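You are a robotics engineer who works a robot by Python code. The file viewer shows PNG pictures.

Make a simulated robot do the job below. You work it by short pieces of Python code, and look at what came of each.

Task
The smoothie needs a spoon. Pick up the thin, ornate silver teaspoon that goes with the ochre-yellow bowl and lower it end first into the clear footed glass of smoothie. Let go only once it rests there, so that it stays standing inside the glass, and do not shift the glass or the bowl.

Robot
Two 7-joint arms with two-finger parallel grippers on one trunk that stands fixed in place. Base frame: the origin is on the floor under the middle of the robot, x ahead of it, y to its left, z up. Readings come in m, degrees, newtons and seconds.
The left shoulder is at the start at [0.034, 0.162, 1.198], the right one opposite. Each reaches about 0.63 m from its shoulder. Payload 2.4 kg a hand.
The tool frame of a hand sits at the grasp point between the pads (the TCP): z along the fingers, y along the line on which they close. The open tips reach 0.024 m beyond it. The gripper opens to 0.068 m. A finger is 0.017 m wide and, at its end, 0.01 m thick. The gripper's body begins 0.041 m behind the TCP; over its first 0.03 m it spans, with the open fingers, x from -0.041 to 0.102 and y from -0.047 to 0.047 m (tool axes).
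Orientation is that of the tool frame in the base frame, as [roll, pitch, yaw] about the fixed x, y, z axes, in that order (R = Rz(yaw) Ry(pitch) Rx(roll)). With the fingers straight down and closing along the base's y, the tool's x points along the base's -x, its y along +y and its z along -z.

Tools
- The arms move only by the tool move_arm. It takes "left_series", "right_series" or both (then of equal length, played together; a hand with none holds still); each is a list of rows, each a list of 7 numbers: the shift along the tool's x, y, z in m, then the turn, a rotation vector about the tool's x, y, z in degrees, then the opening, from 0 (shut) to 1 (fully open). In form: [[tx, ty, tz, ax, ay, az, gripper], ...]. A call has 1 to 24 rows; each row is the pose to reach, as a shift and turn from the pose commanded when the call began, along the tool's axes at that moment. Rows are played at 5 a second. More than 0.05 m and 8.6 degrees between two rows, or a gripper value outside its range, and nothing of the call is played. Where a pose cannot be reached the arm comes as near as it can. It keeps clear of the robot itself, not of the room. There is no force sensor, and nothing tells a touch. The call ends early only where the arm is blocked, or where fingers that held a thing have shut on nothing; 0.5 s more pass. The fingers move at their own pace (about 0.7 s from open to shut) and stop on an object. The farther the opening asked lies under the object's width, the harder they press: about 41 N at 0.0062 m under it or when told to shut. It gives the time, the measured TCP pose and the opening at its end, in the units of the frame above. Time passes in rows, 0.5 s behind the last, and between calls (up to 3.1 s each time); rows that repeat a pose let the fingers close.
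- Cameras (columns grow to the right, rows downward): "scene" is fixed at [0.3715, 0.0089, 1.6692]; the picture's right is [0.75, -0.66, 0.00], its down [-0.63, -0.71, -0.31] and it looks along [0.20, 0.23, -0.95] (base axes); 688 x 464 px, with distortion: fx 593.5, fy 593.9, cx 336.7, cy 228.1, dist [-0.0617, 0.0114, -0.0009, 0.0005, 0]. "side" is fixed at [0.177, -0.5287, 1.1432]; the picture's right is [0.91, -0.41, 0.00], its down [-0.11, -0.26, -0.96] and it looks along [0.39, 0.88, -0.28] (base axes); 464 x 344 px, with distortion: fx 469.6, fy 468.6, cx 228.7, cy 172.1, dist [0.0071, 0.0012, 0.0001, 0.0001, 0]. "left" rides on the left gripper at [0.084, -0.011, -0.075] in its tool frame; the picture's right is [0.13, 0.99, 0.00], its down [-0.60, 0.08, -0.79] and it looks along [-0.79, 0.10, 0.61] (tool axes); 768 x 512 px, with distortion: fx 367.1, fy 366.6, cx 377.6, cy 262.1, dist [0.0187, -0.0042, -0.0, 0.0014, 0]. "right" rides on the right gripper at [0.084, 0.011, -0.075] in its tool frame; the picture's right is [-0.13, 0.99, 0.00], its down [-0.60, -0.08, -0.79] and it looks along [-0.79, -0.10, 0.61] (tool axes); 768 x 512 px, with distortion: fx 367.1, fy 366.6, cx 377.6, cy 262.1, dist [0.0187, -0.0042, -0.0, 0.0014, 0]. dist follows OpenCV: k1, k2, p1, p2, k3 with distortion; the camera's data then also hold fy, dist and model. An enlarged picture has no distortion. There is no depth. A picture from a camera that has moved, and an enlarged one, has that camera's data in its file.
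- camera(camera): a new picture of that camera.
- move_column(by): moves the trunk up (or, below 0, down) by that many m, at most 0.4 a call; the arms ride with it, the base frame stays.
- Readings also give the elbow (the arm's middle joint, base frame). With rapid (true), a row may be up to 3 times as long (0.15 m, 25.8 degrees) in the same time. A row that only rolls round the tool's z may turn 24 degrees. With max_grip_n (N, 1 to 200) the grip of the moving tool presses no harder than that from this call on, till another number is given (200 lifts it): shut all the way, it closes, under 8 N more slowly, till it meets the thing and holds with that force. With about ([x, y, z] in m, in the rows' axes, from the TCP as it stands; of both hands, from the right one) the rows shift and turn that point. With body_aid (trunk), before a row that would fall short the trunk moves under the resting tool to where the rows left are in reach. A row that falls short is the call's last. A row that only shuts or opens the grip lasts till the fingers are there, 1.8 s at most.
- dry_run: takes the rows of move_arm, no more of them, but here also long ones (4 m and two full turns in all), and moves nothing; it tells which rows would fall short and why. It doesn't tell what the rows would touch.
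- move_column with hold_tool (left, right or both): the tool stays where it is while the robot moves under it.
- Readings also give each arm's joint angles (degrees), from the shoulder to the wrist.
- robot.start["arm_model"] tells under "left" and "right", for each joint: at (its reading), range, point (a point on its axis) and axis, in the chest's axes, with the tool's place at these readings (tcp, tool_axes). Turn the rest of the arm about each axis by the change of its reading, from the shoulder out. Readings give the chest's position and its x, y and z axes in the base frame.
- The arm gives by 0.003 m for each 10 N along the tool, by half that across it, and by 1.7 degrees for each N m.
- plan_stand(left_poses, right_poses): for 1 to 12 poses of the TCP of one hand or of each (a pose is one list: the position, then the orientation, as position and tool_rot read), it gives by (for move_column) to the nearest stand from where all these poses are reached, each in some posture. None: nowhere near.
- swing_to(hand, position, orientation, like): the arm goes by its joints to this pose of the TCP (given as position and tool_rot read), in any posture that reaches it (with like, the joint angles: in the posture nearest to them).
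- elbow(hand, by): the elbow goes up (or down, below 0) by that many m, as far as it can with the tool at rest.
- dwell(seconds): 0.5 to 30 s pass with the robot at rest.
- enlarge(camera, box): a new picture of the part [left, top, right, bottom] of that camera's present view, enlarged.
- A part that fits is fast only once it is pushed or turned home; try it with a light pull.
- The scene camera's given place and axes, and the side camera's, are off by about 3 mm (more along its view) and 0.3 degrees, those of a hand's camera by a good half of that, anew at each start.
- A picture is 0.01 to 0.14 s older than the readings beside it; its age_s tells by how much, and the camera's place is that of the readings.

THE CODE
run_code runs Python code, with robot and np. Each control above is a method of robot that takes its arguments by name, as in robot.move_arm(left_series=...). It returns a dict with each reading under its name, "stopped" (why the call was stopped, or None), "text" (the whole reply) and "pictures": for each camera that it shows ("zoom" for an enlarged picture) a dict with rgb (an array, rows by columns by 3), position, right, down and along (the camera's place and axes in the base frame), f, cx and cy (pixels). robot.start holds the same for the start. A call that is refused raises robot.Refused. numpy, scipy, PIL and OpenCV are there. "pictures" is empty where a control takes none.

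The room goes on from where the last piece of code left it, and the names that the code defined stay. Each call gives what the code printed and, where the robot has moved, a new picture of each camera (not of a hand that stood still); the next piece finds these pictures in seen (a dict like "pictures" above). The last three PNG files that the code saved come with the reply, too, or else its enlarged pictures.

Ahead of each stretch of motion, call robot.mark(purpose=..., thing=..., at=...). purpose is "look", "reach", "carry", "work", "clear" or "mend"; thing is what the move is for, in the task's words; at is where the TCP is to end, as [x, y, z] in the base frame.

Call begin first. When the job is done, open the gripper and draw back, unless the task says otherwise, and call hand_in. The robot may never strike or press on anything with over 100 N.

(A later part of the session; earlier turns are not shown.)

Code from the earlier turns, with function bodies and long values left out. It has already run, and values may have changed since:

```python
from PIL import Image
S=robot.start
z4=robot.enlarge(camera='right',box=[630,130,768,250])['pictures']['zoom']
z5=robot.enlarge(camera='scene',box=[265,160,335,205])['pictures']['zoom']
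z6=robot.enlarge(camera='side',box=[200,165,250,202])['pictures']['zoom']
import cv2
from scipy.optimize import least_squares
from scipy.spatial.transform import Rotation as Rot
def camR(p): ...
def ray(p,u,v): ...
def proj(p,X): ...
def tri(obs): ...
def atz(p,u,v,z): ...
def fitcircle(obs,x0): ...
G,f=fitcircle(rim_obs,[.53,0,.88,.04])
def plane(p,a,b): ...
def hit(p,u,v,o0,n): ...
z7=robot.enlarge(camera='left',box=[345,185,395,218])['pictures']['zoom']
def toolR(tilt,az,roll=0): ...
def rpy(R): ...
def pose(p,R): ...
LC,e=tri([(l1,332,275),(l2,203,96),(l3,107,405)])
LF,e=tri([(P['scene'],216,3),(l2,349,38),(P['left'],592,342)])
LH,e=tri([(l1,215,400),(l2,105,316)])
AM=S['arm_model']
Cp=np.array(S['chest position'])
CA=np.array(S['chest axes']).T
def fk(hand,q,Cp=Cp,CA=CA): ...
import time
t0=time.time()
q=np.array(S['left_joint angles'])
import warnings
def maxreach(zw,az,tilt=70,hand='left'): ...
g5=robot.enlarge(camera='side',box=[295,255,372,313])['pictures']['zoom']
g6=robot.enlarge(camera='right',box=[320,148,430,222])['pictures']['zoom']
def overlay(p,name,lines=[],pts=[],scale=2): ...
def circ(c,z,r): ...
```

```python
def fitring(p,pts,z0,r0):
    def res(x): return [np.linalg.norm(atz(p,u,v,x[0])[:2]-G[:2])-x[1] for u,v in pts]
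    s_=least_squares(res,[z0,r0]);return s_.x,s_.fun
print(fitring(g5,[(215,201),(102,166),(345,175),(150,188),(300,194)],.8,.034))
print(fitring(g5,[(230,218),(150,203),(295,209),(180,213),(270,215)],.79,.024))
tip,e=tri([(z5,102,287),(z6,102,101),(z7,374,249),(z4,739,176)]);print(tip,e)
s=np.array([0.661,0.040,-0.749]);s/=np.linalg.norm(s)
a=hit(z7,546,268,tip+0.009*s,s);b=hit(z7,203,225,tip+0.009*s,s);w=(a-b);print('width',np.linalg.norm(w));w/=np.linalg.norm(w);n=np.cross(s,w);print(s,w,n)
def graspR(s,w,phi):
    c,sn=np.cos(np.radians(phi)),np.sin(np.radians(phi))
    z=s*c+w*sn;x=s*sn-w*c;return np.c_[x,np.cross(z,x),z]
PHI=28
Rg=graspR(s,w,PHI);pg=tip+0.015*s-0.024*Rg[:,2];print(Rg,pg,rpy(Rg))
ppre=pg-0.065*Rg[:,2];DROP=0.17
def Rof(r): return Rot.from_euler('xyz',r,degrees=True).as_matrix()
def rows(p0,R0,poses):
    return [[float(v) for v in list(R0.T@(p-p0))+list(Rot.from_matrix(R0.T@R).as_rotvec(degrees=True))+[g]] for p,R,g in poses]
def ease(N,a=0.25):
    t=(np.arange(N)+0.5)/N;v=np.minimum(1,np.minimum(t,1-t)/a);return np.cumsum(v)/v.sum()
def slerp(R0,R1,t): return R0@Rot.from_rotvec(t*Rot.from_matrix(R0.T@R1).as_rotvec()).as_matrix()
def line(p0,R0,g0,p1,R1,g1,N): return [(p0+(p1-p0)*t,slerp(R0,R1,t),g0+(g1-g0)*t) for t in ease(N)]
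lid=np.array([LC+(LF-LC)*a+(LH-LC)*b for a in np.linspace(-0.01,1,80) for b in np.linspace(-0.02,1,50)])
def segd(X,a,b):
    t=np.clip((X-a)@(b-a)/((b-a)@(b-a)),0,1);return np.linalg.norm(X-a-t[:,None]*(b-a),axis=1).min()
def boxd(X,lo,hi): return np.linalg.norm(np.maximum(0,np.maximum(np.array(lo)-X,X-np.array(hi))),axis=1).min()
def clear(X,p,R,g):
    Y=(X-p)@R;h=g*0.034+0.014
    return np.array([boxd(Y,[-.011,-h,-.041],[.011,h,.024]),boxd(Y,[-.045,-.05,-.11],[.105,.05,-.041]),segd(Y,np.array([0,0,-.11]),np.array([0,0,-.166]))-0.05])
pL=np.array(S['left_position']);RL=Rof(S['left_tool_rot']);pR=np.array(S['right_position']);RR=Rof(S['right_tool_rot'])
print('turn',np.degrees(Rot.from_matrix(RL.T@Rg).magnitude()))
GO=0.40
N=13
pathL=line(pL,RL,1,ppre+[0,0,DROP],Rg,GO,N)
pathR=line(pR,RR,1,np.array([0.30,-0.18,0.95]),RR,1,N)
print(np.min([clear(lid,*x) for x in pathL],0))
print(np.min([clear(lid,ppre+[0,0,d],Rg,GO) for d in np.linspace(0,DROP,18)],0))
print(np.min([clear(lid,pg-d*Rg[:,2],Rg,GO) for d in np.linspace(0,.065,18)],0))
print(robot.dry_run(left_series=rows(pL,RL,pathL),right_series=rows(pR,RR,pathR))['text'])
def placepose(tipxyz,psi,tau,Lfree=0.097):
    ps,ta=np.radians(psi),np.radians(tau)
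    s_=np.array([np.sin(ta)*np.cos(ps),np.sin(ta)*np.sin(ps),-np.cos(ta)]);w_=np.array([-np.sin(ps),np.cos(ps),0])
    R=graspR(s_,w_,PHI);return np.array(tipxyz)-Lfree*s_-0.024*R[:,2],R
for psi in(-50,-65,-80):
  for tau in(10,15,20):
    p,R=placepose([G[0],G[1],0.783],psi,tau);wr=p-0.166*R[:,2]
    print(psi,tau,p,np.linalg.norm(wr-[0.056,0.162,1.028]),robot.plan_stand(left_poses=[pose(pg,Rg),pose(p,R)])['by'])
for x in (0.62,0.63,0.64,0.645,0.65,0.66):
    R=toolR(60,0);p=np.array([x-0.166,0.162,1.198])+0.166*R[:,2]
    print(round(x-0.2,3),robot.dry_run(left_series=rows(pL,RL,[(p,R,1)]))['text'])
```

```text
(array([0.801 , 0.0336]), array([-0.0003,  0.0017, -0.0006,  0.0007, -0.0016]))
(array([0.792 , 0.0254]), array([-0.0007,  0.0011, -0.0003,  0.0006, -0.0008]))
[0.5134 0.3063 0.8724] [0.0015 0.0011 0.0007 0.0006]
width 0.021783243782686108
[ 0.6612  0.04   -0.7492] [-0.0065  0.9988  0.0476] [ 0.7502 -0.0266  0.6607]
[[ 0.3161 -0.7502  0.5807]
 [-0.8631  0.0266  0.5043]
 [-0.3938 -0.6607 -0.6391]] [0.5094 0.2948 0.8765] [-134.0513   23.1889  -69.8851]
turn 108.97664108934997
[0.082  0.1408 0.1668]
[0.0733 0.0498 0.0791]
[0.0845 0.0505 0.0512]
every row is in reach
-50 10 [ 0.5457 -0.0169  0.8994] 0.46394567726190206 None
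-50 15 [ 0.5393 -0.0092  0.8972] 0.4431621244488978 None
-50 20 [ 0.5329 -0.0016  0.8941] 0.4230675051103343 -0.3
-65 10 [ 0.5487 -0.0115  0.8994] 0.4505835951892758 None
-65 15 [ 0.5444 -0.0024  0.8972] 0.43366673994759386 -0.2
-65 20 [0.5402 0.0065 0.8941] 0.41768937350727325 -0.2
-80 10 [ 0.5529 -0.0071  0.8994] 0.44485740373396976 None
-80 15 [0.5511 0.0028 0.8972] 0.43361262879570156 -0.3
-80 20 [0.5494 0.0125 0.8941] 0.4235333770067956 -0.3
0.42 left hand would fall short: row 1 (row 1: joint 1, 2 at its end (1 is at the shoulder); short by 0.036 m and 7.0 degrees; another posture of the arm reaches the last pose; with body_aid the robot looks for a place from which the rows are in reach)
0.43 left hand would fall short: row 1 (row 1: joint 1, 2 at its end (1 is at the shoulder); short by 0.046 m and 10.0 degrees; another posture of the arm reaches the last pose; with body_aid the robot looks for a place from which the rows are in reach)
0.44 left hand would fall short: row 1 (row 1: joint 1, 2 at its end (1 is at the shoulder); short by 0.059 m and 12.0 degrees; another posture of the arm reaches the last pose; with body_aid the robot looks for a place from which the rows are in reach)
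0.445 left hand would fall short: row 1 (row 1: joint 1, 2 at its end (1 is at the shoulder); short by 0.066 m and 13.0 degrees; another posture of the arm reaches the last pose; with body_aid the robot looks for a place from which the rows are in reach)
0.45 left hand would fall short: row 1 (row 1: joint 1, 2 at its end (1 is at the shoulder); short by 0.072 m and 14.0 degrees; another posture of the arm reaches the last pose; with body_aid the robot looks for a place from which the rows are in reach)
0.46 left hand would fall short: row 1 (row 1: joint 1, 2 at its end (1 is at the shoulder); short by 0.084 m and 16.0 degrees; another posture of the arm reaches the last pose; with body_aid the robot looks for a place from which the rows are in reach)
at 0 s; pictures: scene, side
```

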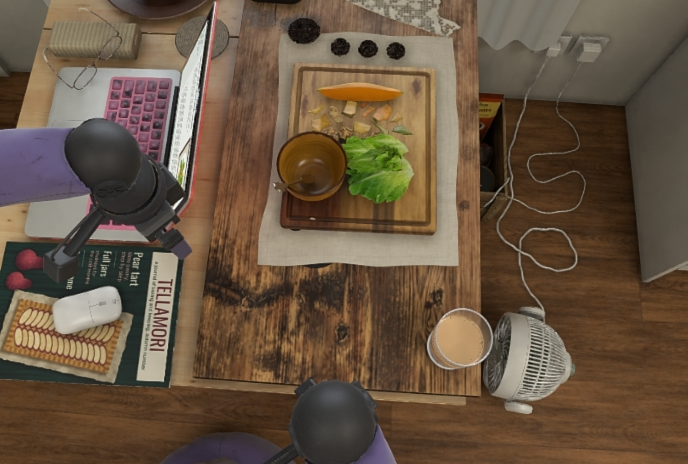

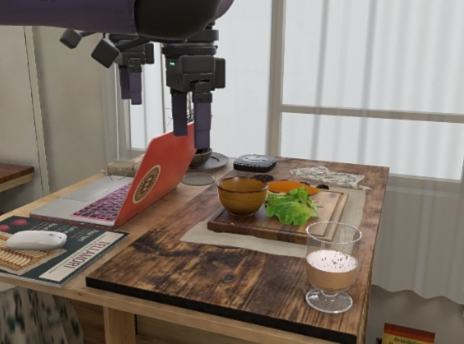

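```python
lim=np.array(AM['left']['range'])
off=pL-fk('left',S['left_joint angles'])[0];print(off)
Cp0=Cp+off
def chest(by):
    d=-by;dx=np.interp(d,[0,.1,.2,.3,.4],[0,.011,.028,.049,.076])
    return Cp0+[dx,0,by],Rot.from_euler('y',dx/0.3).as_matrix()@CA
def ik(p,R,q0,ch,ez=None):
    def res(q):
        t,Rt,pts=fk('left',q,*ch)
        r=list((t-p)*1000)+list(Rot.from_matrix(R.T@Rt).as_rotvec(degrees=True)*3)+list((q-q0)*0.002)
        if ez is not None: r.append((pts[3][2]-ez)*30)
        return r
    r=least_squares(res,np.clip(q0,lim[:,0]+1,lim[:,1]-1),bounds=(lim[:,0],lim[:,1]))
    return r.x,np.linalg.norm(r.fun[:6]),fk('left',r.x,*ch)[2]
q0=np.array(S['left_joint angles'])
pp,Rp=placepose([G[0],G[1],0.784],-65,17)
np.set_printoptions(precision=3,suppress=True,linewidth=170)
for seed in ([80,35,-70,70,90,-40,0],[80,35,-70,70,-90,40,0]):
  for de in (0.06,0,-0.06,-0.10):
    print('--',seed,de)
    qq=np.array(seed,float)
    for nm,p,R,by in(('pre+',ppre+[0,0,DROP],Rg,0),('grasp',pg,Rg,-DROP),('lift',pg+[-0.01,-0.01,0.09],Rg,-DROP),('over',pp+[0,0,0.105],Rp,-DROP),('place',pp,Rp,-DROP)):
        qq,e,pts=ik(p,R,qq,chest(by),1.198+by+de);print(nm,np.round(qq),round(e,2),pts[3])
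        if nm=='pre+':
            tr=[fk('left',q0+(qq-q0)*t,*chest(0)) for t in np.linspace(0,1,21)]
            print('   swing clear',np.min([clear(lid,a,b,1) for a,b,_ in tr],0),'tcp',[np.round(tr[i][0],2).tolist() for i in(0,5,10,15,20)])
```

```text
[ 0.007   0.0023 -0.0007]
-- [80, 35, -70, 70, 90, -40, 0] 0.06
pre+ [ 118.   45. -124.  100.   52.  -77.  163.] 0.0 [0.214 0.318 1.258]
   swing clear [0.001 0.047 0.075] tcp [[0.36, 0.3, 1.05], [0.3, 0.42, 1.03], [0.31, 0.38, 0.96], [0.39, 0.29, 0.97], [0.47, 0.26, 1.09]]
grasp [ 123.   41. -139.   93.   52.  -63.  168.] 0.0 [0.244 0.31  1.088]
lift [ 123.   50. -114.   97.   55.  -81.  150.] 0.0 [0.224 0.332 1.088]
over [113.   3. -86.  51.  76. -80.  78.] 0.0 [0.295 0.153 1.088]
place [ 116.    3. -123.   62.   94.  -52.   91.] 0.0 [0.295 0.154 1.088]
-- [80, 35, -70, 70, 90, -40, 0] 0
pre+ [ 94.  50. -92. 100.  40. -90. 151.] 0.0 [0.214 0.331 1.198]
   swing clear [0.008 0.062 0.092] tcp [[0.36, 0.3, 1.05], [0.31, 0.42, 1.05], [0.3, 0.41, 0.99], [0.38, 0.34, 0.99], [0.47, 0.26, 1.09]]
grasp [ 101.   51. -105.   93.   40.  -76.  154.] 0.0 [0.233 0.334 1.028]
lift [ 97.  52. -78.  97.  41. -94. 138.] 0.0 [0.232 0.336 1.028]
over [ 94.  -7. -37.  51.  27. -98.  64.] 0.0 [0.299 0.12  1.029]
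place [ 98.   8. -87.  62.  64. -72.  87.] 0.0 [0.304 0.171 1.028]
-- [80, 35, -70, 70, 90, -40, 0] -0.06
pre+ [  71.   46.  -59.  100.   25. -100.  136.] 0.0 [0.214 0.321 1.138]
   swing clear [0.024 0.064 0.098] tcp [[0.36, 0.3, 1.05], [0.31, 0.42, 1.05], [0.31, 0.43, 1.0], [0.38, 0.37, 0.99], [0.47, 0.26, 1.09]]
grasp [ 75.  50. -68.  93.  27. -86. 139.] 0.0 [0.227 0.331 0.968]
lift [  75.   43.  -44.   97.   23. -104.  122.] 0.0 [0.243 0.314 0.968]
over [  88.  -21.   -4.   51.   -9. -101.   47.] 0.09 [0.286 0.075 1.013]
place [ 80.   1. -51.  62.  32. -88.  73.] 0.0 [0.296 0.148 0.968]
-- [80, 35, -70, 70, 90, -40, 0] -0.1
pre+ [  58.   38.  -40.  100.   13. -104.  123.] 0.0 [0.215 0.298 1.098]
   swing clear [0.026 0.059 0.096] tcp [[0.36, 0.3, 1.05], [0.32, 0.42, 1.05], [0.32, 0.44, 1.01], [0.39, 0.38, 1.0], [0.47, 0.26, 1.09]]
grasp [ 61.  43. -45.  93.  16. -91. 127.] 0.0 [0.224 0.315 0.928]
lift [  64.   31.  -24.   97.    5. -108.  106.] 0.0 [0.252 0.278 0.928]
over [  88.  -22.   -4.   51.  -10. -101.   47.] 0.17 [0.286 0.075 1.013]
place [ 68. -19. -11.  62. -10. -93.  48.] 0.01 [0.27  0.081 0.936]
-- [80, 35, -70, 70, -90, 40, 0] 0.06
pre+ [ 118.   45. -124.  100. -127.   77.  -17.] 0.0 [0.215 0.318 1.258]
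   swing clear [0.082 0.091 0.104] tcp [[0.36, 0.3, 1.05], [0.41, 0.46, 1.11], [0.45, 0.33, 1.09], [0.41, 0.16, 1.02], [0.47, 0.26, 1.09]]
grasp [ 123.   41. -139.   93. -128.   63.  -12.] 0.0 [0.244 0.31  1.088]
lift [ 123.   50. -114.   97. -125.   81.  -30.] 0.0 [0.224 0.332 1.088]
over [ 113.    3.  -86.   51. -104.   80. -102.] 0.0 [0.295 0.153 1.088]
place [ 116.    3. -123.   62.  -86.   52.  -89.] 0.0 [0.295 0.154 1.088]
-- [80, 35, -70, 70, -90, 40, 0] 0
pre+ [  94.   50.  -92.  100. -140.   90.  -29.] 0.0 [0.214 0.331 1.198]
   swing clear [0.082 0.077 0.114] tcp [[0.36, 0.3, 1.05], [0.43, 0.44, 1.13], [0.44, 0.33, 1.13], [0.41, 0.2, 1.02], [0.47, 0.26, 1.09]]
grasp [ 101.   51. -105.   93. -140.   76.  -26.] 0.0 [0.233 0.334 1.028]
lift [  97.   52.  -78.   97. -139.   94.  -42.] 0.0 [0.232 0.336 1.028]
over [  94.   -7.  -37.   51. -153.   98. -117.] 0.0 [0.299 0.119 1.029]
place [  98.    8.  -87.   62. -116.   72.  -93.] 0.0 [0.304 0.17  1.028]
-- [80, 35, -70, 70, -90, 40, 0] -0.06
pre+ [  71.   46.  -59.  100. -154.  100.  -44.] 0.0 [0.214 0.321 1.138]
   swing clear [0.082 0.074 0.112] tcp [[0.36, 0.3, 1.05], [0.45, 0.42, 1.15], [0.44, 0.32, 1.14], [0.42, 0.22, 1.03], [0.47, 0.26, 1.09]]
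grasp [  75.   50.  -68.   93. -153.   86.  -41.] 0.0 [0.227 0.331 0.968]
lift [  75.   43.  -44.   97. -158.  104.  -58.] 0.0 [0.243 0.314 0.968]
over [  91.  -11.  -27.   51. -164.  100. -122.] 0.1 [0.297 0.107 1.02 ]
place [  80.    1.  -51.   62. -148.   88. -107.] 0.0 [0.296 0.148 0.968]
-- [80, 35, -70, 70, -90, 40, 0] -0.1
pre+ [  61.   40.  -44.  100. -164.  103.  -53.] 0.01 [0.214 0.305 1.107]
   swing clear [0.082 0.078 0.11 ] tcp [[0.36, 0.3, 1.05], [0.45, 0.42, 1.15], [0.44, 0.32, 1.15], [0.43, 0.23, 1.03], [0.47, 0.26, 1.09]]
grasp [  62.   44.  -46.   93. -164.   91.  -52.] 0.0 [0.224 0.315 0.929]
lift [  70.   39.  -36.   97. -164.  106.  -64.] 0.02 [0.246 0.302 0.951]
over [  91.  -11.  -27.   51. -164.  100. -121.] 0.17 [0.297 0.107 1.02 ]
place [  74.   -6.  -35.   62. -164.   92. -116.] 0.03 [0.288 0.124 0.948]
at 0 s; pictures: none, as the robot has not moved
```

```python
DROP=0.21
for dz in (0.0,0.03,0.06):
 for back in (0.065,0.11):
  for de in (0.03,0,-0.04,-0.07):
    p=pg-back*Rg[:,2]+[0,0,DROP+dz]
    qq,e,pts=ik(p,Rg,np.array([90,50,-80,100,40,-90,150.]),chest(0),1.198+de)
    tr=[fk('left',q0+(qq-q0)*t,*chest(0)) for t in np.linspace(0,1,41)]
    print(dz,back,de,p,np.round(qq),round(e,2),'clear',np.min([clear(lid,a,b,1) for a,b,_ in tr],0),'minz',round(min(a[2] for a,_,_ in tr),3),'maxy',round(max(a[1] for a,_,_ in tr),3))
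```

```text
0.0 0.065 0.03 [0.472 0.262 1.128] [105.  50. -97. 100.  48. -91. 149.] 0.0 clear [0.023 0.082 0.109] minz 0.991 maxy 0.424
0.0 0.065 0 [0.472 0.262 1.128] [ 93.  49. -80. 100.  40. -97. 143.] 0.0 clear [0.034 0.085 0.116] minz 1.0 maxy 0.429
0.0 0.065 -0.04 [0.472 0.262 1.128] [  77.   45.  -59.  100.   29. -104.  133.] 0.0 clear [0.043 0.084 0.12 ] minz 1.007 maxy 0.434
0.0 0.065 -0.07 [0.472 0.262 1.128] [  68.   40.  -44.  100.   19. -108.  124.] 0.0 clear [0.045 0.08  0.12 ] minz 1.009 maxy 0.438
0.0 0.11 0.03 [0.446 0.239 1.157] [ 104.   49.  -87.  107.   49. -102.  149.] 0.0 clear [0.044 0.106 0.134] minz 1.013 maxy 0.411
0.0 0.11 0 [0.446 0.239 1.157] [  92.   48.  -72.  107.   41. -109.  143.] 0.0 clear [0.05  0.107 0.138] minz 1.018 maxy 0.414
0.0 0.11 -0.04 [0.446 0.239 1.157] [  78.   43.  -54.  107.   30. -115.  133.] 0.01 clear [0.054 0.104 0.139] minz 1.021 maxy 0.419
0.0 0.11 -0.07 [0.446 0.239 1.157] [  78.   43.  -54.  107.   30. -115.  133.] 0.08 clear [0.054 0.104 0.139] minz 1.021 maxy 0.419
0.03 0.065 0.03 [0.472 0.262 1.158] [104.  49. -88.  98.  47. -96. 143.] 0.0 clear [0.042 0.099 0.126] minz 1.009 maxy 0.425
0.03 0.065 0 [0.472 0.262 1.158] [  91.   47.  -71.   98.   39. -102.  137.] 0.0 clear [0.052 0.1   0.133] minz 1.016 maxy 0.429
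0.03 0.065 -0.04 [0.472 0.262 1.158] [  77.   42.  -50.   98.   26. -109.  126.] 0.0 clear [0.058 0.097 0.135] minz 1.021 maxy 0.435
0.03 0.065 -0.07 [0.472 0.262 1.158] [  68.   34.  -35.   98.   14. -112.  115.] 0.0 clear [0.059 0.09  0.133] minz 1.022 maxy 0.442
0.03 0.11 0.03 [0.446 0.239 1.187] [ 102.   47.  -78.  104.   48. -108.  143.] 0.0 clear [0.06  0.12  0.149] minz 1.028 maxy 0.413
0.03 0.11 0 [0.446 0.239 1.187] [  90.   45.  -63.  104.   39. -114.  136.] 0.0 clear [0.065 0.119 0.152] minz 1.031 maxy 0.417
0.03 0.11 -0.04 [0.446 0.239 1.187] [  88.   44.  -60.  104.   37. -115.  134.] 0.07 clear [0.066 0.119 0.152] minz 1.032 maxy 0.418
0.03 0.11 -0.07 [0.446 0.239 1.187] [  88.   44.  -60.  104.   37. -115.  134.] 0.13 clear [0.066 0.119 0.152] minz 1.032 maxy 0.418
0.06 0.065 0.03 [0.472 0.262 1.188] [ 102.   47.  -79.   95.   46. -101.  137.] 0.0 clear [0.059 0.113 0.142] minz 1.024 maxy 0.427
0.06 0.065 0 [0.472 0.262 1.188] [  90.   44.  -62.   95.   37. -107.  130.] 0.0 clear [0.066 0.113 0.147] minz 1.03 maxy 0.432
0.06 0.065 -0.04 [0.472 0.262 1.188] [  77.   36.  -41.   95.   20. -114.  117.] 0.0 clear [0.072 0.105 0.148] minz 1.034 maxy 0.441
0.06 0.065 -0.07 [0.472 0.262 1.188] [  74.   33.  -35.   95.   15. -115.  112.] 0.06 clear [0.072 0.102 0.147] minz 1.034 maxy 0.444
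0.06 0.11 0.03 [0.446 0.239 1.217] [ 100.   44.  -69.  101.   45. -113.  136.] 0.0 clear [0.074 0.132 0.162] minz 1.04 maxy 0.416
0.06 0.11 0 [0.446 0.239 1.217] [  97.   43.  -64.  101.   42. -115.  134.] 0.04 clear [0.076 0.131 0.163] minz 1.041 maxy 0.418
0.06 0.11 -0.04 [0.446 0.239 1.217] [  97.   43.  -64.  101.   42. -115.  134.] 0.11 clear [0.076 0.131 0.163] minz 1.041 maxy 0.418
0.06 0.11 -0.07 [0.446 0.239 1.217] [  97.   43.  -64.  101.   42. -115.  134.] 0.16 clear [0.076 0.131 0.163] minz 1.041 maxy 0.418
at 0 s; pictures: none, as the robot has not moved
```

```python
p=pg-0.065*Rg[:,2]+[0,0,DROP+0.03]
qq,e,pts=ik(p,Rg,np.array([90,50,-80,100,40,-90,150.]),chest(0),1.198)
robot.mark(purpose='reach',thing='silver teaspoon',at=[float(v) for v in pg])
r=robot.swing_to(hand='left',position=[float(v) for v in p],orientation=[float(v) for v in rpy(Rg)],like=[float(v) for v in qq])
print(r['text'])
```

```text
time_s: 4.4
left_position: [0.4713, 0.2621, 1.1583]
left_tool_rot: [-134.3, 23.1, -69.9]
left_opening: 0.0682
left_joint angles: [95.3, 48.3, -76.1, 98.0, 41.9, -100.4, 138.5]
left_elbow: [0.2103, 0.3257, 1.2088]
right_position: [0.3647, 0.0067, 1.0394]
right_tool_rot: [-179.8, -0.1, -180.0]
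right_opening: 0.0679
right_joint angles: [88.4, 14.5, -80.6, 88.8, -95.2, 98.0, -106.5]
right_elbow: [0.2734, -0.1953, 1.1792]
trunk travel left (down, up): [-0.411, 0.438]
chest position: [0.0212, 0.0013, 1.196]
chest axes: [[0.9979, -0.0001, -0.0648], [0.0, 1.0, -0.0013], [0.0648, 0.0013, 0.9979]]
at 4 s; pictures: scene, left, side
```

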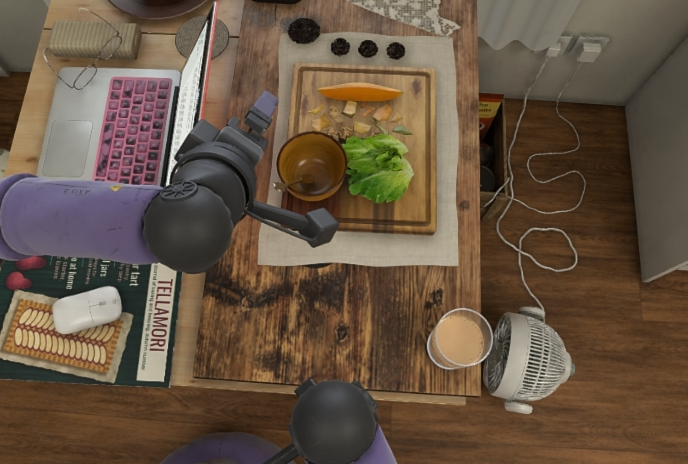

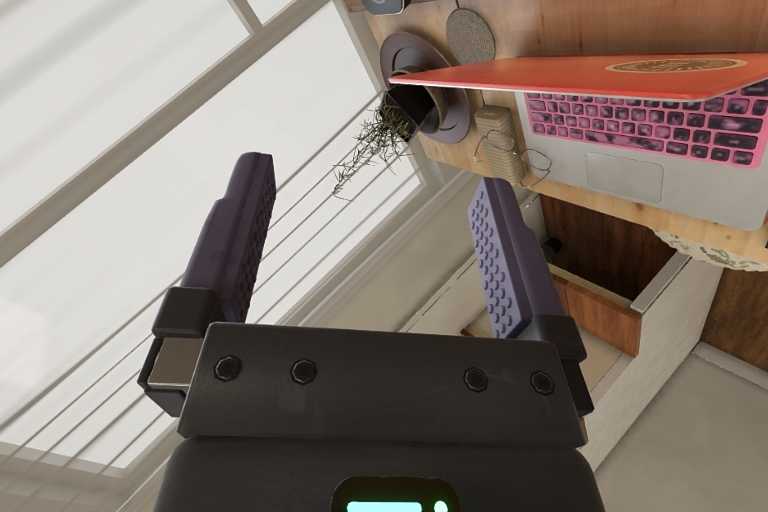

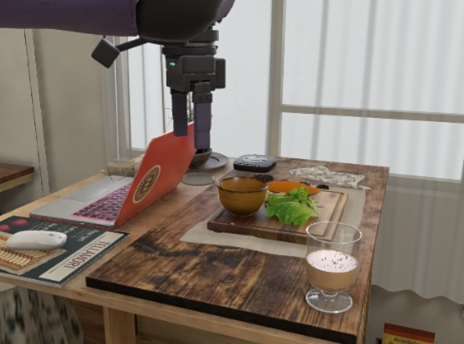

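```python
pL=np.array(r['left_position']);RL=Rof(r['left_tool_rot'])
c=np.min([clear(lid,pL-[0,0,d],RL,1) for d in np.linspace(0,DROP,22)],0);print(c)
assert c.min()>0.035
r=robot.move_column(by=-DROP);print(r['text'])
```

```text
[0.062 0.05  0.09 ]
time_s: 7.6
left_position: [0.4714, 0.2612, 0.9485]
left_tool_rot: [-134.1, 23.1, -69.8]
left_opening: 0.0682
left_joint angles: [78.1, 43.1, -41.5, 108.2, 24.1, -116.1, 123.8]
left_elbow: [0.2459, 0.3155, 0.9306]
right_position: [0.364, 0.0064, 0.8296]
right_tool_rot: [-179.8, -0.1, -180.0]
right_opening: 0.0679
right_joint angles: [95.1, 16.8, -80.5, 99.0, -94.3, 98.6, -98.6]
right_elbow: [0.3037, -0.2053, 0.9679]
trunk travel left (down, up): [-0.201, 0.648]
chest position: [0.0505, 0.0005, 0.989]
chest axes: [[0.982, -0.0002, -0.1891], [0.0, 1.0, -0.0011], [0.1891, 0.0011, 0.982]]
at 8 s; pictures: scene, right, left, side
```

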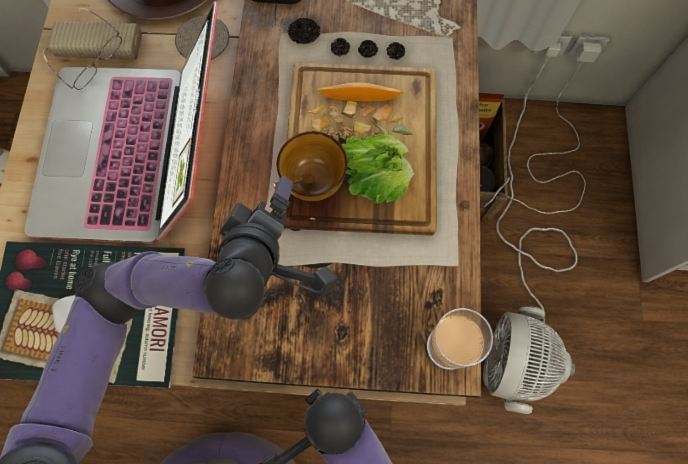

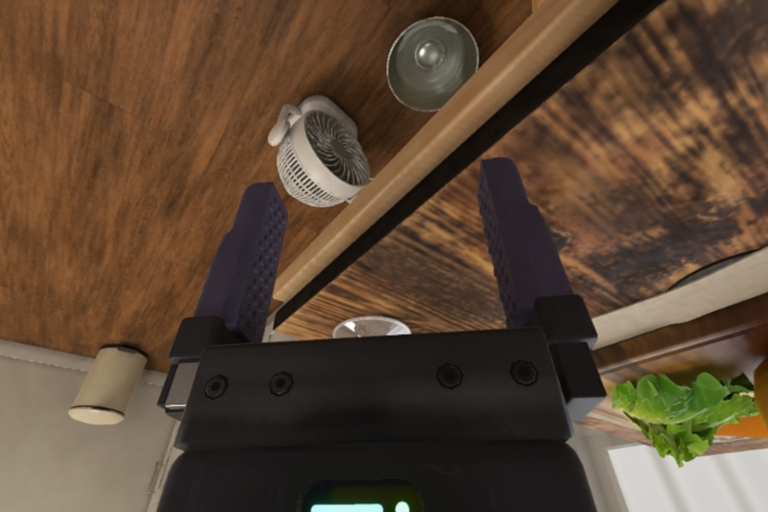

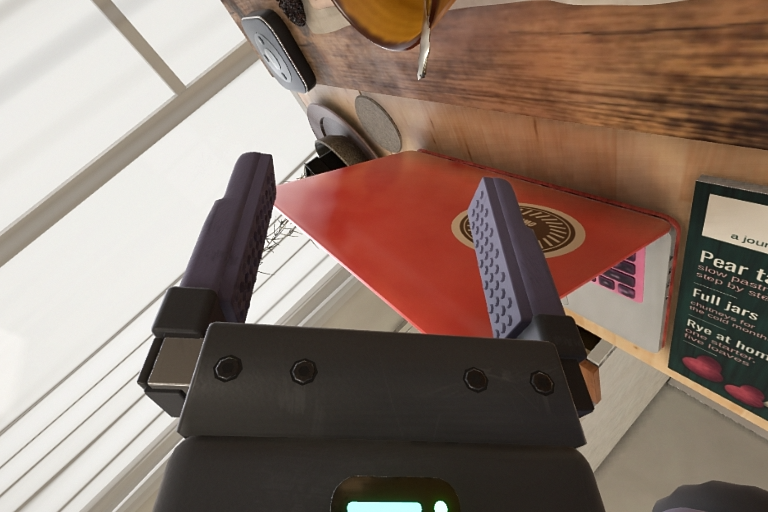

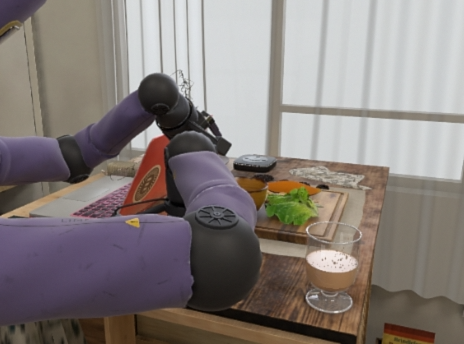

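```python
np.set_printoptions(precision=4,suppress=True,linewidth=170)
pL=np.array(r['left_position']);RL=Rof(r['left_tool_rot']);pR=np.array(r['right_position']);RR=Rof(r['right_tool_rot'])
k1=robot.enlarge(camera='left',box=[355,0,490,90])['pictures']['zoom']
f1=robot.enlarge(camera='left',box=[190,120,570,373])['pictures']['zoom'];f1pose=(pL.copy(),RL.copy())
print(proj(k1,[tip,tip+0.03*s]))
overlay(k1,'a.png',pts=[([tip+d*s for d in np.arange(0,0.05,0.01)],(255,0,0))],scale=1)
def pads(p,R,o): return [(np.array([p+R@np.array([x,sg*o/2,z]) for x,z in((.0085,-.024),(.0085,.024),(-.0085,.024),(-.0085,-.024))]),(0,255,0)) for sg in(-1,1)]
overlay(f1,'b.png',lines=pads(pL,RL,0.0682),scale=1.5)
pRgoal=np.array([0.32,-0.19,0.77])
pp,Rp=placepose([G[0],G[1],0.784],-65,17)
seq=[(pg-0.035*Rg[:,2],Rg,GO),(pg,Rg,GO),(pg-0.03*s+0.01*n,Rg,0),(pg+[-0.01,-0.03,0.095],slerp(Rg,Rp,0.3),0),(pp+[0,0,0.11],Rp,0),(pp,Rp,0)]
print(robot.dry_run(left_series=rows(pL,RL,seq),right_series=rows(pR,RR,[(pRgoal,RR,1)]*len(seq)))['text'])
```

```text
[[381.6002 434.0321]
 [395.6139 111.9115]]
every row is in reach
at 8 s; pictures: scene, side, a.png, b.png
```

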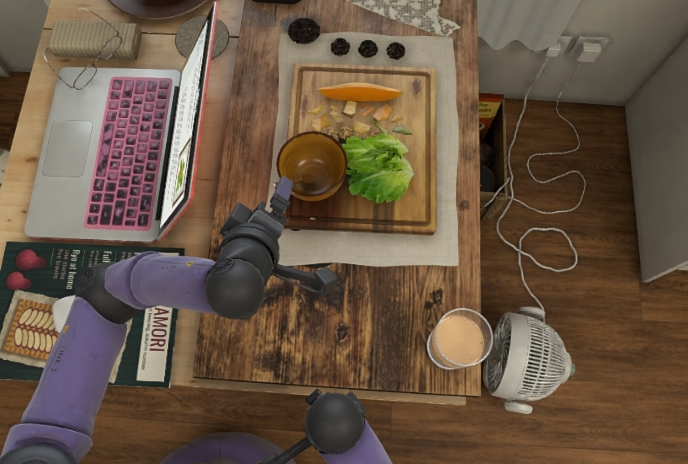

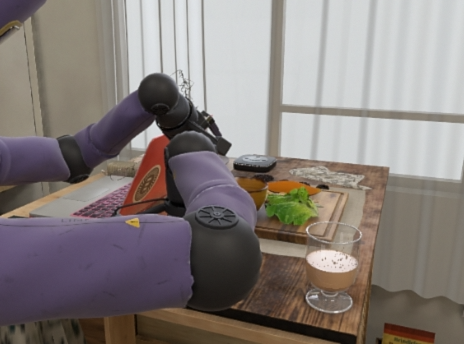

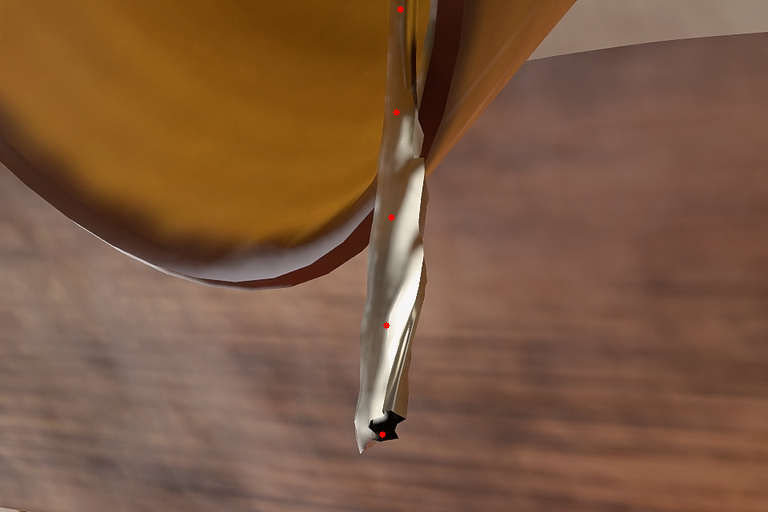

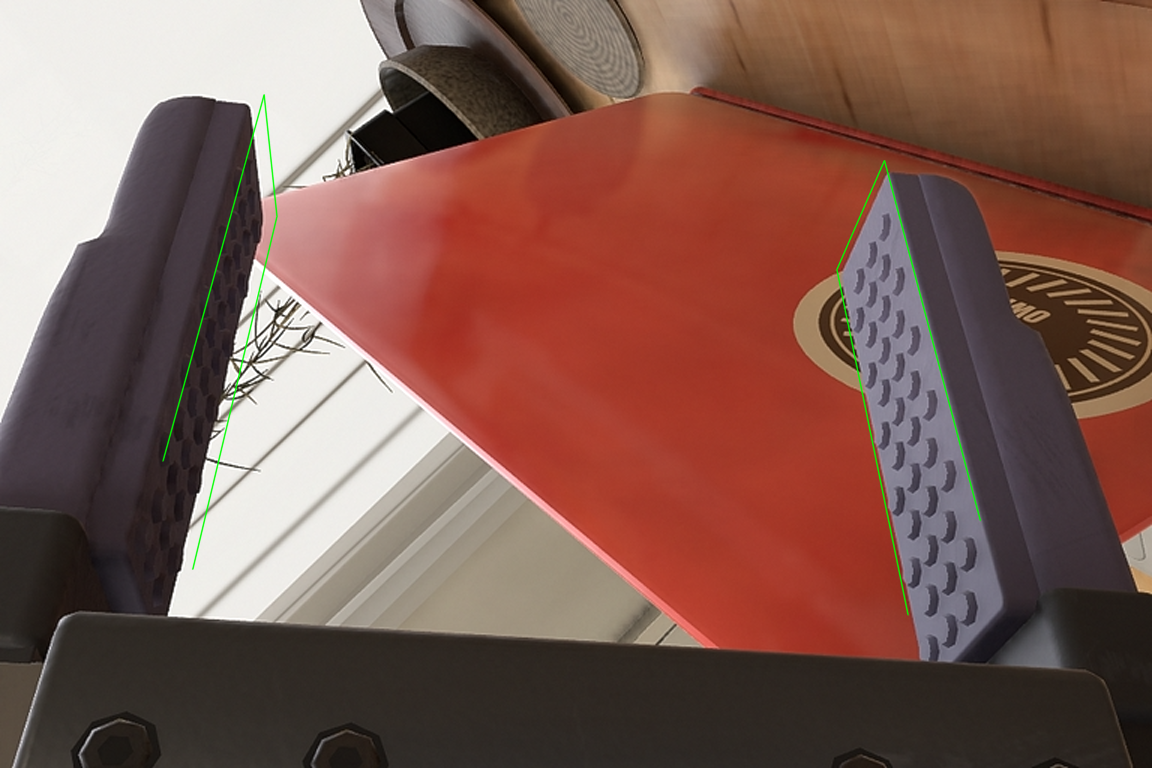

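```python
def bez(P,t):
    P=[np.array(p,float) for p in P]
    while len(P)>1: P=[a+(b-a)*t for a,b in zip(P,P[1:])]
    return P[0]
pg=tip+0.016*s+0.001*n-0.024*Rg[:,2]
pst=pg-0.028*Rg[:,2]
N=9
pathL=[(bez([pL,pst-0.025*Rg[:,2],pst],t),slerp(RL,Rg,t),1+(GO-1)*min(1,(i+1)/6)) for i,t in enumerate(ease(N))]
pathR=line(pR,RR,1,pRgoal,RR,1,N)
print(np.min([clear(lid,*x) for x in pathL],0))
robot.mark(purpose='reach',thing='silver teaspoon',at=[float(v) for v in pg])
r=robot.move_arm(left_series=rows(pL,RL,pathL),right_series=rows(pR,RR,pathR));print(r['text'],pst,rpy(Rg))
cmd=(pst.copy(),Rg.copy())
pL=np.array(r['left_position']);RL=Rof(r['left_tool_rot'])
k2=robot.enlarge(camera='left',box=[250,20,550,280])['pictures']['zoom']
overlay(k2,'a.png',lines=pads(pL,RL,r['left_opening']),pts=[([tip+d*s for d in np.arange(0,0.05,0.01)],(255,0,0))],scale=1.5)
k3=robot.enlarge(camera='side',box=[175,135,275,210])['pictures']['zoom']
overlay(k3,'b.png',lines=pads(pL,RL,r['left_opening']),pts=[([tip+d*s for d in np.arange(0,0.05,0.01)],(255,0,0))])
```

```text
[0.074  0.0474 0.0597]
time_s: 10.6
left_position: [0.4947, 0.2821, 0.8936]
left_tool_rot: [-134.2, 23.2, -69.9]
left_opening: 0.0272
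left_joint angles: [69.8, 44.9, -42.4, 102.0, 20.1, -103.2, 124.7]
left_elbow: [0.2292, 0.3199, 0.9105]
right_position: [0.321, -0.1917, 0.769]
right_tool_rot: [-179.8, -0.1, -180.0]
right_opening: 0.0679
right_joint angles: [82.6, 65.5, -81.7, 125.8, -101.0, 87.7, -120.0]
right_elbow: [0.1859, -0.3681, 0.9505]
left joints allow a turn about the tool's z of: [330.0, -110.0]
right joints allow a turn about the tool's z of: [290.0, -50.0]
trunk travel left (down, up): [-0.201, 0.648]
chest position: [0.0516, -0.0003, 0.9884]
chest axes: [[0.982, 0.0, -0.1887], [0.0, 1.0, 0.0001], [0.1887, -0.0001, 0.982]] [0.4946 0.2807 0.8943] [-134.0513   23.1889  -69.8851]
at 11 s; pictures: scene, right, left, side, a.png, b.png
```

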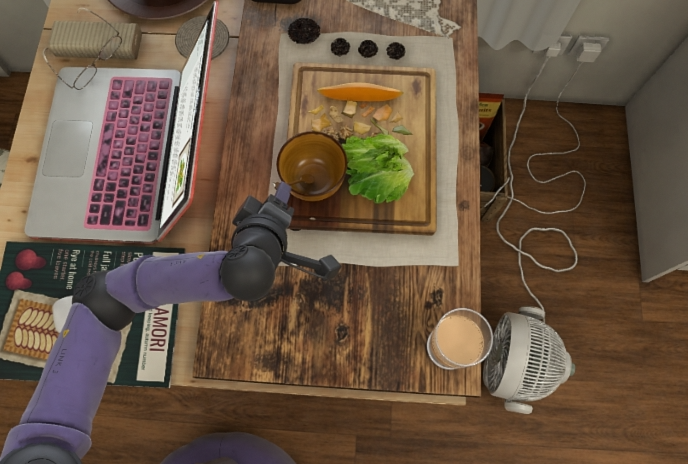

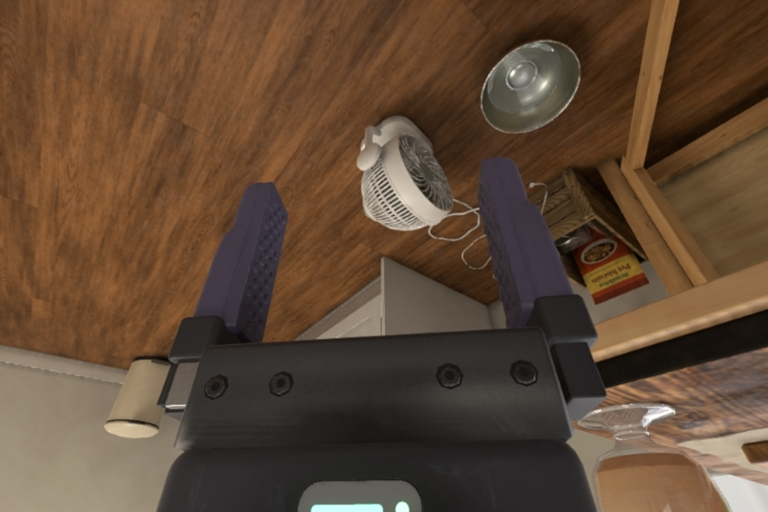

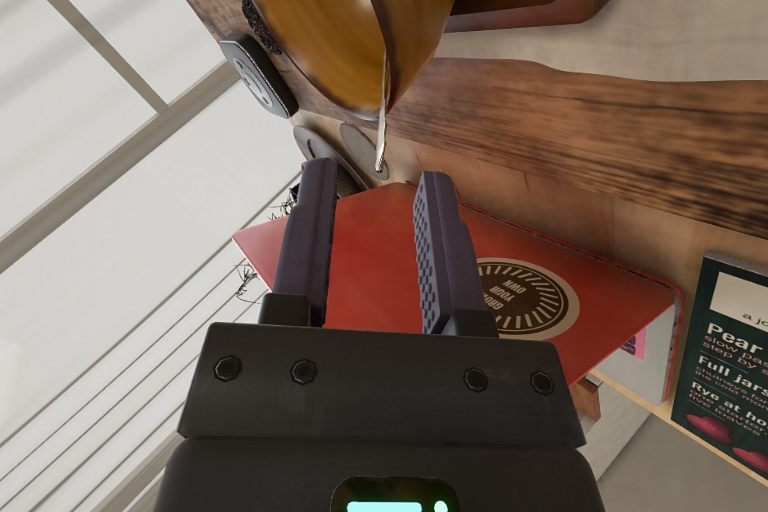

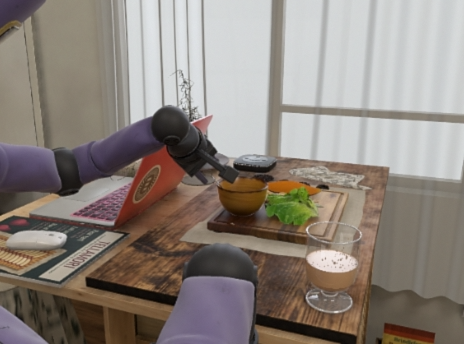

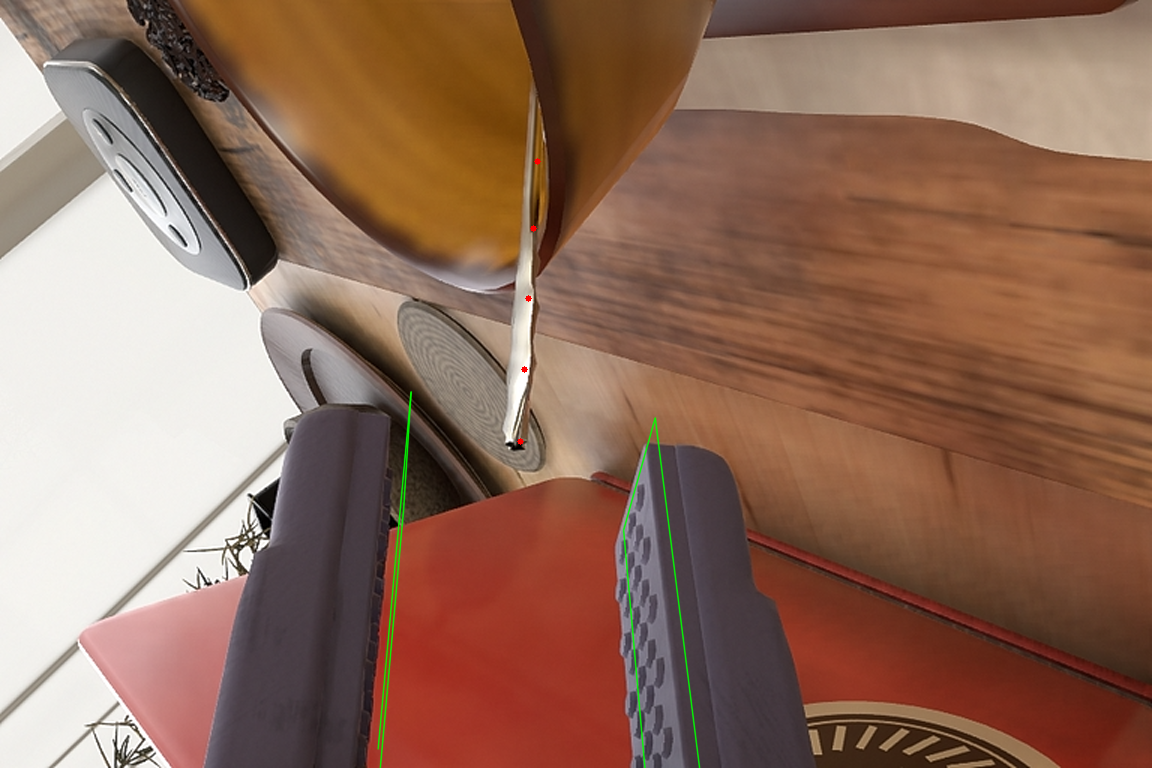

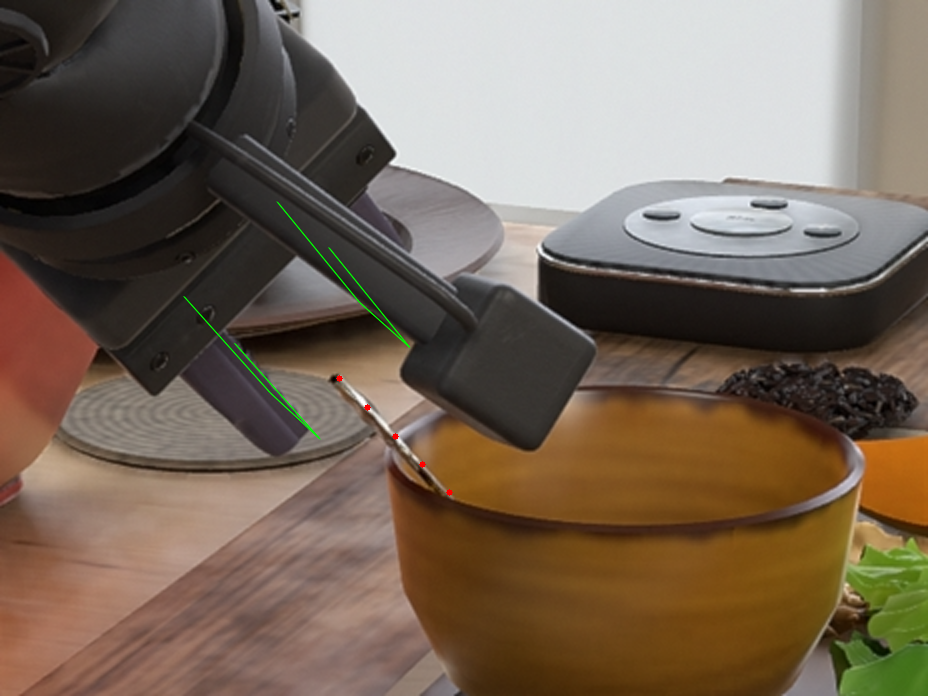

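```python
def rel(pic,p,R): return R.T@(np.array(pic['position'])-p),R.T@camR(pic)
samples=[rel(S['pictures']['left'],np.array(S['left_position']),Rof(S['left_tool_rot'])),rel(f1,*f1pose),rel(k2,pL,RL)]
for a_,b_ in samples: print(a_,b_[:,2],b_[:,0])
Rc=Rot.from_matrix([b_ for _,b_ in samples]).mean().as_matrix();tc0=np.mean([a_ for a_,_ in samples],0)
def intool(pic,t=None):
    d=dict(pic);d['position']=tc if t is None else t;d['right'],d['down'],d['along']=Rc.T;return d
def un(u,v,sc=1.5): return ((u+.5)/sc-.5,(v+.5)/sc-.5)
obs=[(f1,[.0085,-.0341,.024],un(250,105)),(f1,[-.0085,-.0341,.024],un(262,220)),(f1,[.0085,.0341,.024],un(889,173)),(f1,[-.0085,.0341,.024],un(840,278)),
     (k2,[.0085,-.0136,.024],un(390,412)),(k2,[.0085,.0136,.024],un(647,446)),(k2,[-.0085,.0136,.024],un(616,540))]
def res(x):
    return np.concatenate([proj(intool(p_,tc0+x[:3]),np.array(X)+[0,np.sign(X[1])*x[3],0])[0]-uv for p_,X,uv in obs]+[x[:3]*1000])
sol=least_squares(res,np.zeros(4),x_scale=1e-3);tc=tc0+sol.x[:3];print(tc0,tc,sol.x,sol.fun.round(1))
tt=RL.T@(tip-pL);print('tip in tool by world',tt,RL.T@s)
for d,uv in((0,(514,444)),(0.01,(521,372)),(0.02,(524,300)),(0.03,(528,230)),(0.05,(534,100))):
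    X=hit(intool(k2),*un(*uv),tt+d*(RL.T@s),RL.T@w);print(d,X)
print(tri([(z7,374,249),(k1,386,426),(k2,*un(514,444))]))
print(tri([(z7,374,249),(k1,386,426),(k2,*un(514,444)),(z5,102,287),(z6,102,101),(z4,739,176)]))
print('tcp by camera',np.array(k2['position'])-camR(k2)@Rc.T@tc,rpy(camR(k2)@Rc.T))
k4=robot.enlarge(camera='scene',box=[245,160,335,220])['pictures']['zoom']
overlay(k4,'a.png',lines=pads(pL,RL,r['left_opening']),pts=[([tip+d*s for d in np.arange(0,0.05,0.01)],(255,0,0))],scale=1.5)
```

```text
[ 0.0843 -0.0124 -0.076 ] [-0.7859  0.1017  0.6099] [0.1291 0.9916 0.001 ]
[ 0.0839 -0.011  -0.0764] [-0.786   0.1001  0.6101] [0.1266 0.992  0.0004]
[ 0.0822 -0.0119 -0.0764] [-0.7873  0.1     0.6084] [0.1265 0.992  0.0007]
[ 0.0835 -0.0118 -0.0763] [ 0.0851 -0.0107 -0.0762] [0.0016 0.0011 0.0001 0.0011] [ 0.3 -1.8  1.7  1.5 -0.9 -2.2 -0.1 -0.6 -1.8  0.9  0.4 -3.4  0.8  6.2  1.6  1.1  0.1]
tip in tool by world [-0.0066  0.0005  0.0366] [ 0.4694 -0.0023  0.883 ]
0 [-0.0055  0.0013  0.0387]
0.01 [-0.0007  0.0016  0.0477]
0.02 [0.0041 0.0014 0.0568]
0.03 [0.009  0.0013 0.0659]
0.05 [0.0182 0.001  0.0833]
(array([0.5135, 0.3065, 0.8722]), array([0.0005, 0.0006, 0.0009]))
(array([0.5135, 0.3062, 0.8725]), array([0.0008, 0.0007, 0.0008, 0.0014, 0.0011, 0.0006]))
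tcp by camera [0.4945 0.2845 0.8958] [-134.2005   23.2886  -69.8798]
at 11 s; pictures: a.png
```

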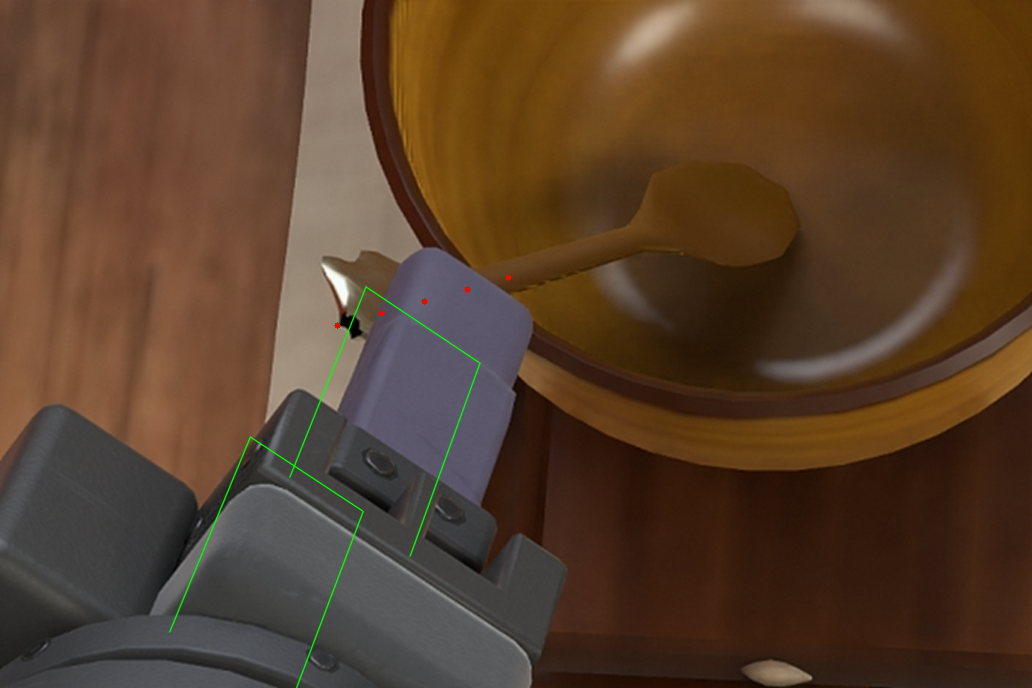

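```python
robot.mark(purpose='reach',thing='silver teaspoon',at=[float(v) for v in pg])
ser=[[0,0,float(0.0285*t),0,0,0,GO] for t in ease(4)]+[[0,0,0.0285,0,0,0,0]]
r=robot.move_arm(left_series=ser,max_grip_n=12);print(r['text'])
cmd=(cmd[0]+0.0285*Rg[:,2],Rg)
pL=np.array(r['left_position']);RL=Rof(r['left_tool_rot'])
k5=robot.enlarge(camera='left',box=[250,0,550,260])['pictures']['zoom']
k6=robot.enlarge(camera='scene',box=[255,115,375,215])['pictures']['zoom']
k7=robot.enlarge(camera='side',box=[200,160,300,235])['pictures']['zoom']
```

```text
time_s: 13.4
left_position: [0.511, 0.2957, 0.8763]
left_tool_rot: [-134.0, 23.4, -69.7]
left_opening: 0.0021
left_joint angles: [68.4, 44.4, -42.8, 95.8, 18.4, -96.4, 123.6]
left_elbow: [0.2292, 0.3198, 0.9036]
right_position: [0.321, -0.1917, 0.7689]
right_tool_rot: [-179.8, -0.1, -180.0]
right_opening: 0.0679
right_joint angles: [82.6, 65.5, -81.7, 125.8, -101.0, 87.7, -120.0]
right_elbow: [0.1859, -0.3681, 0.9505]
left joints allow a turn about the tool's z of: [330.0, -120.0]
trunk travel left (down, up): [-0.201, 0.648]
chest position: [0.0517, -0.0003, 0.9883]
chest axes: [[0.982, 0.0, -0.1888], [0.0, 1.0, 0.0001], [0.1888, -0.0001, 0.982]]
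at 13 s; pictures: scene, left, side, 335_zoom.png, 336_zoom.png, 337_zoom.png
```

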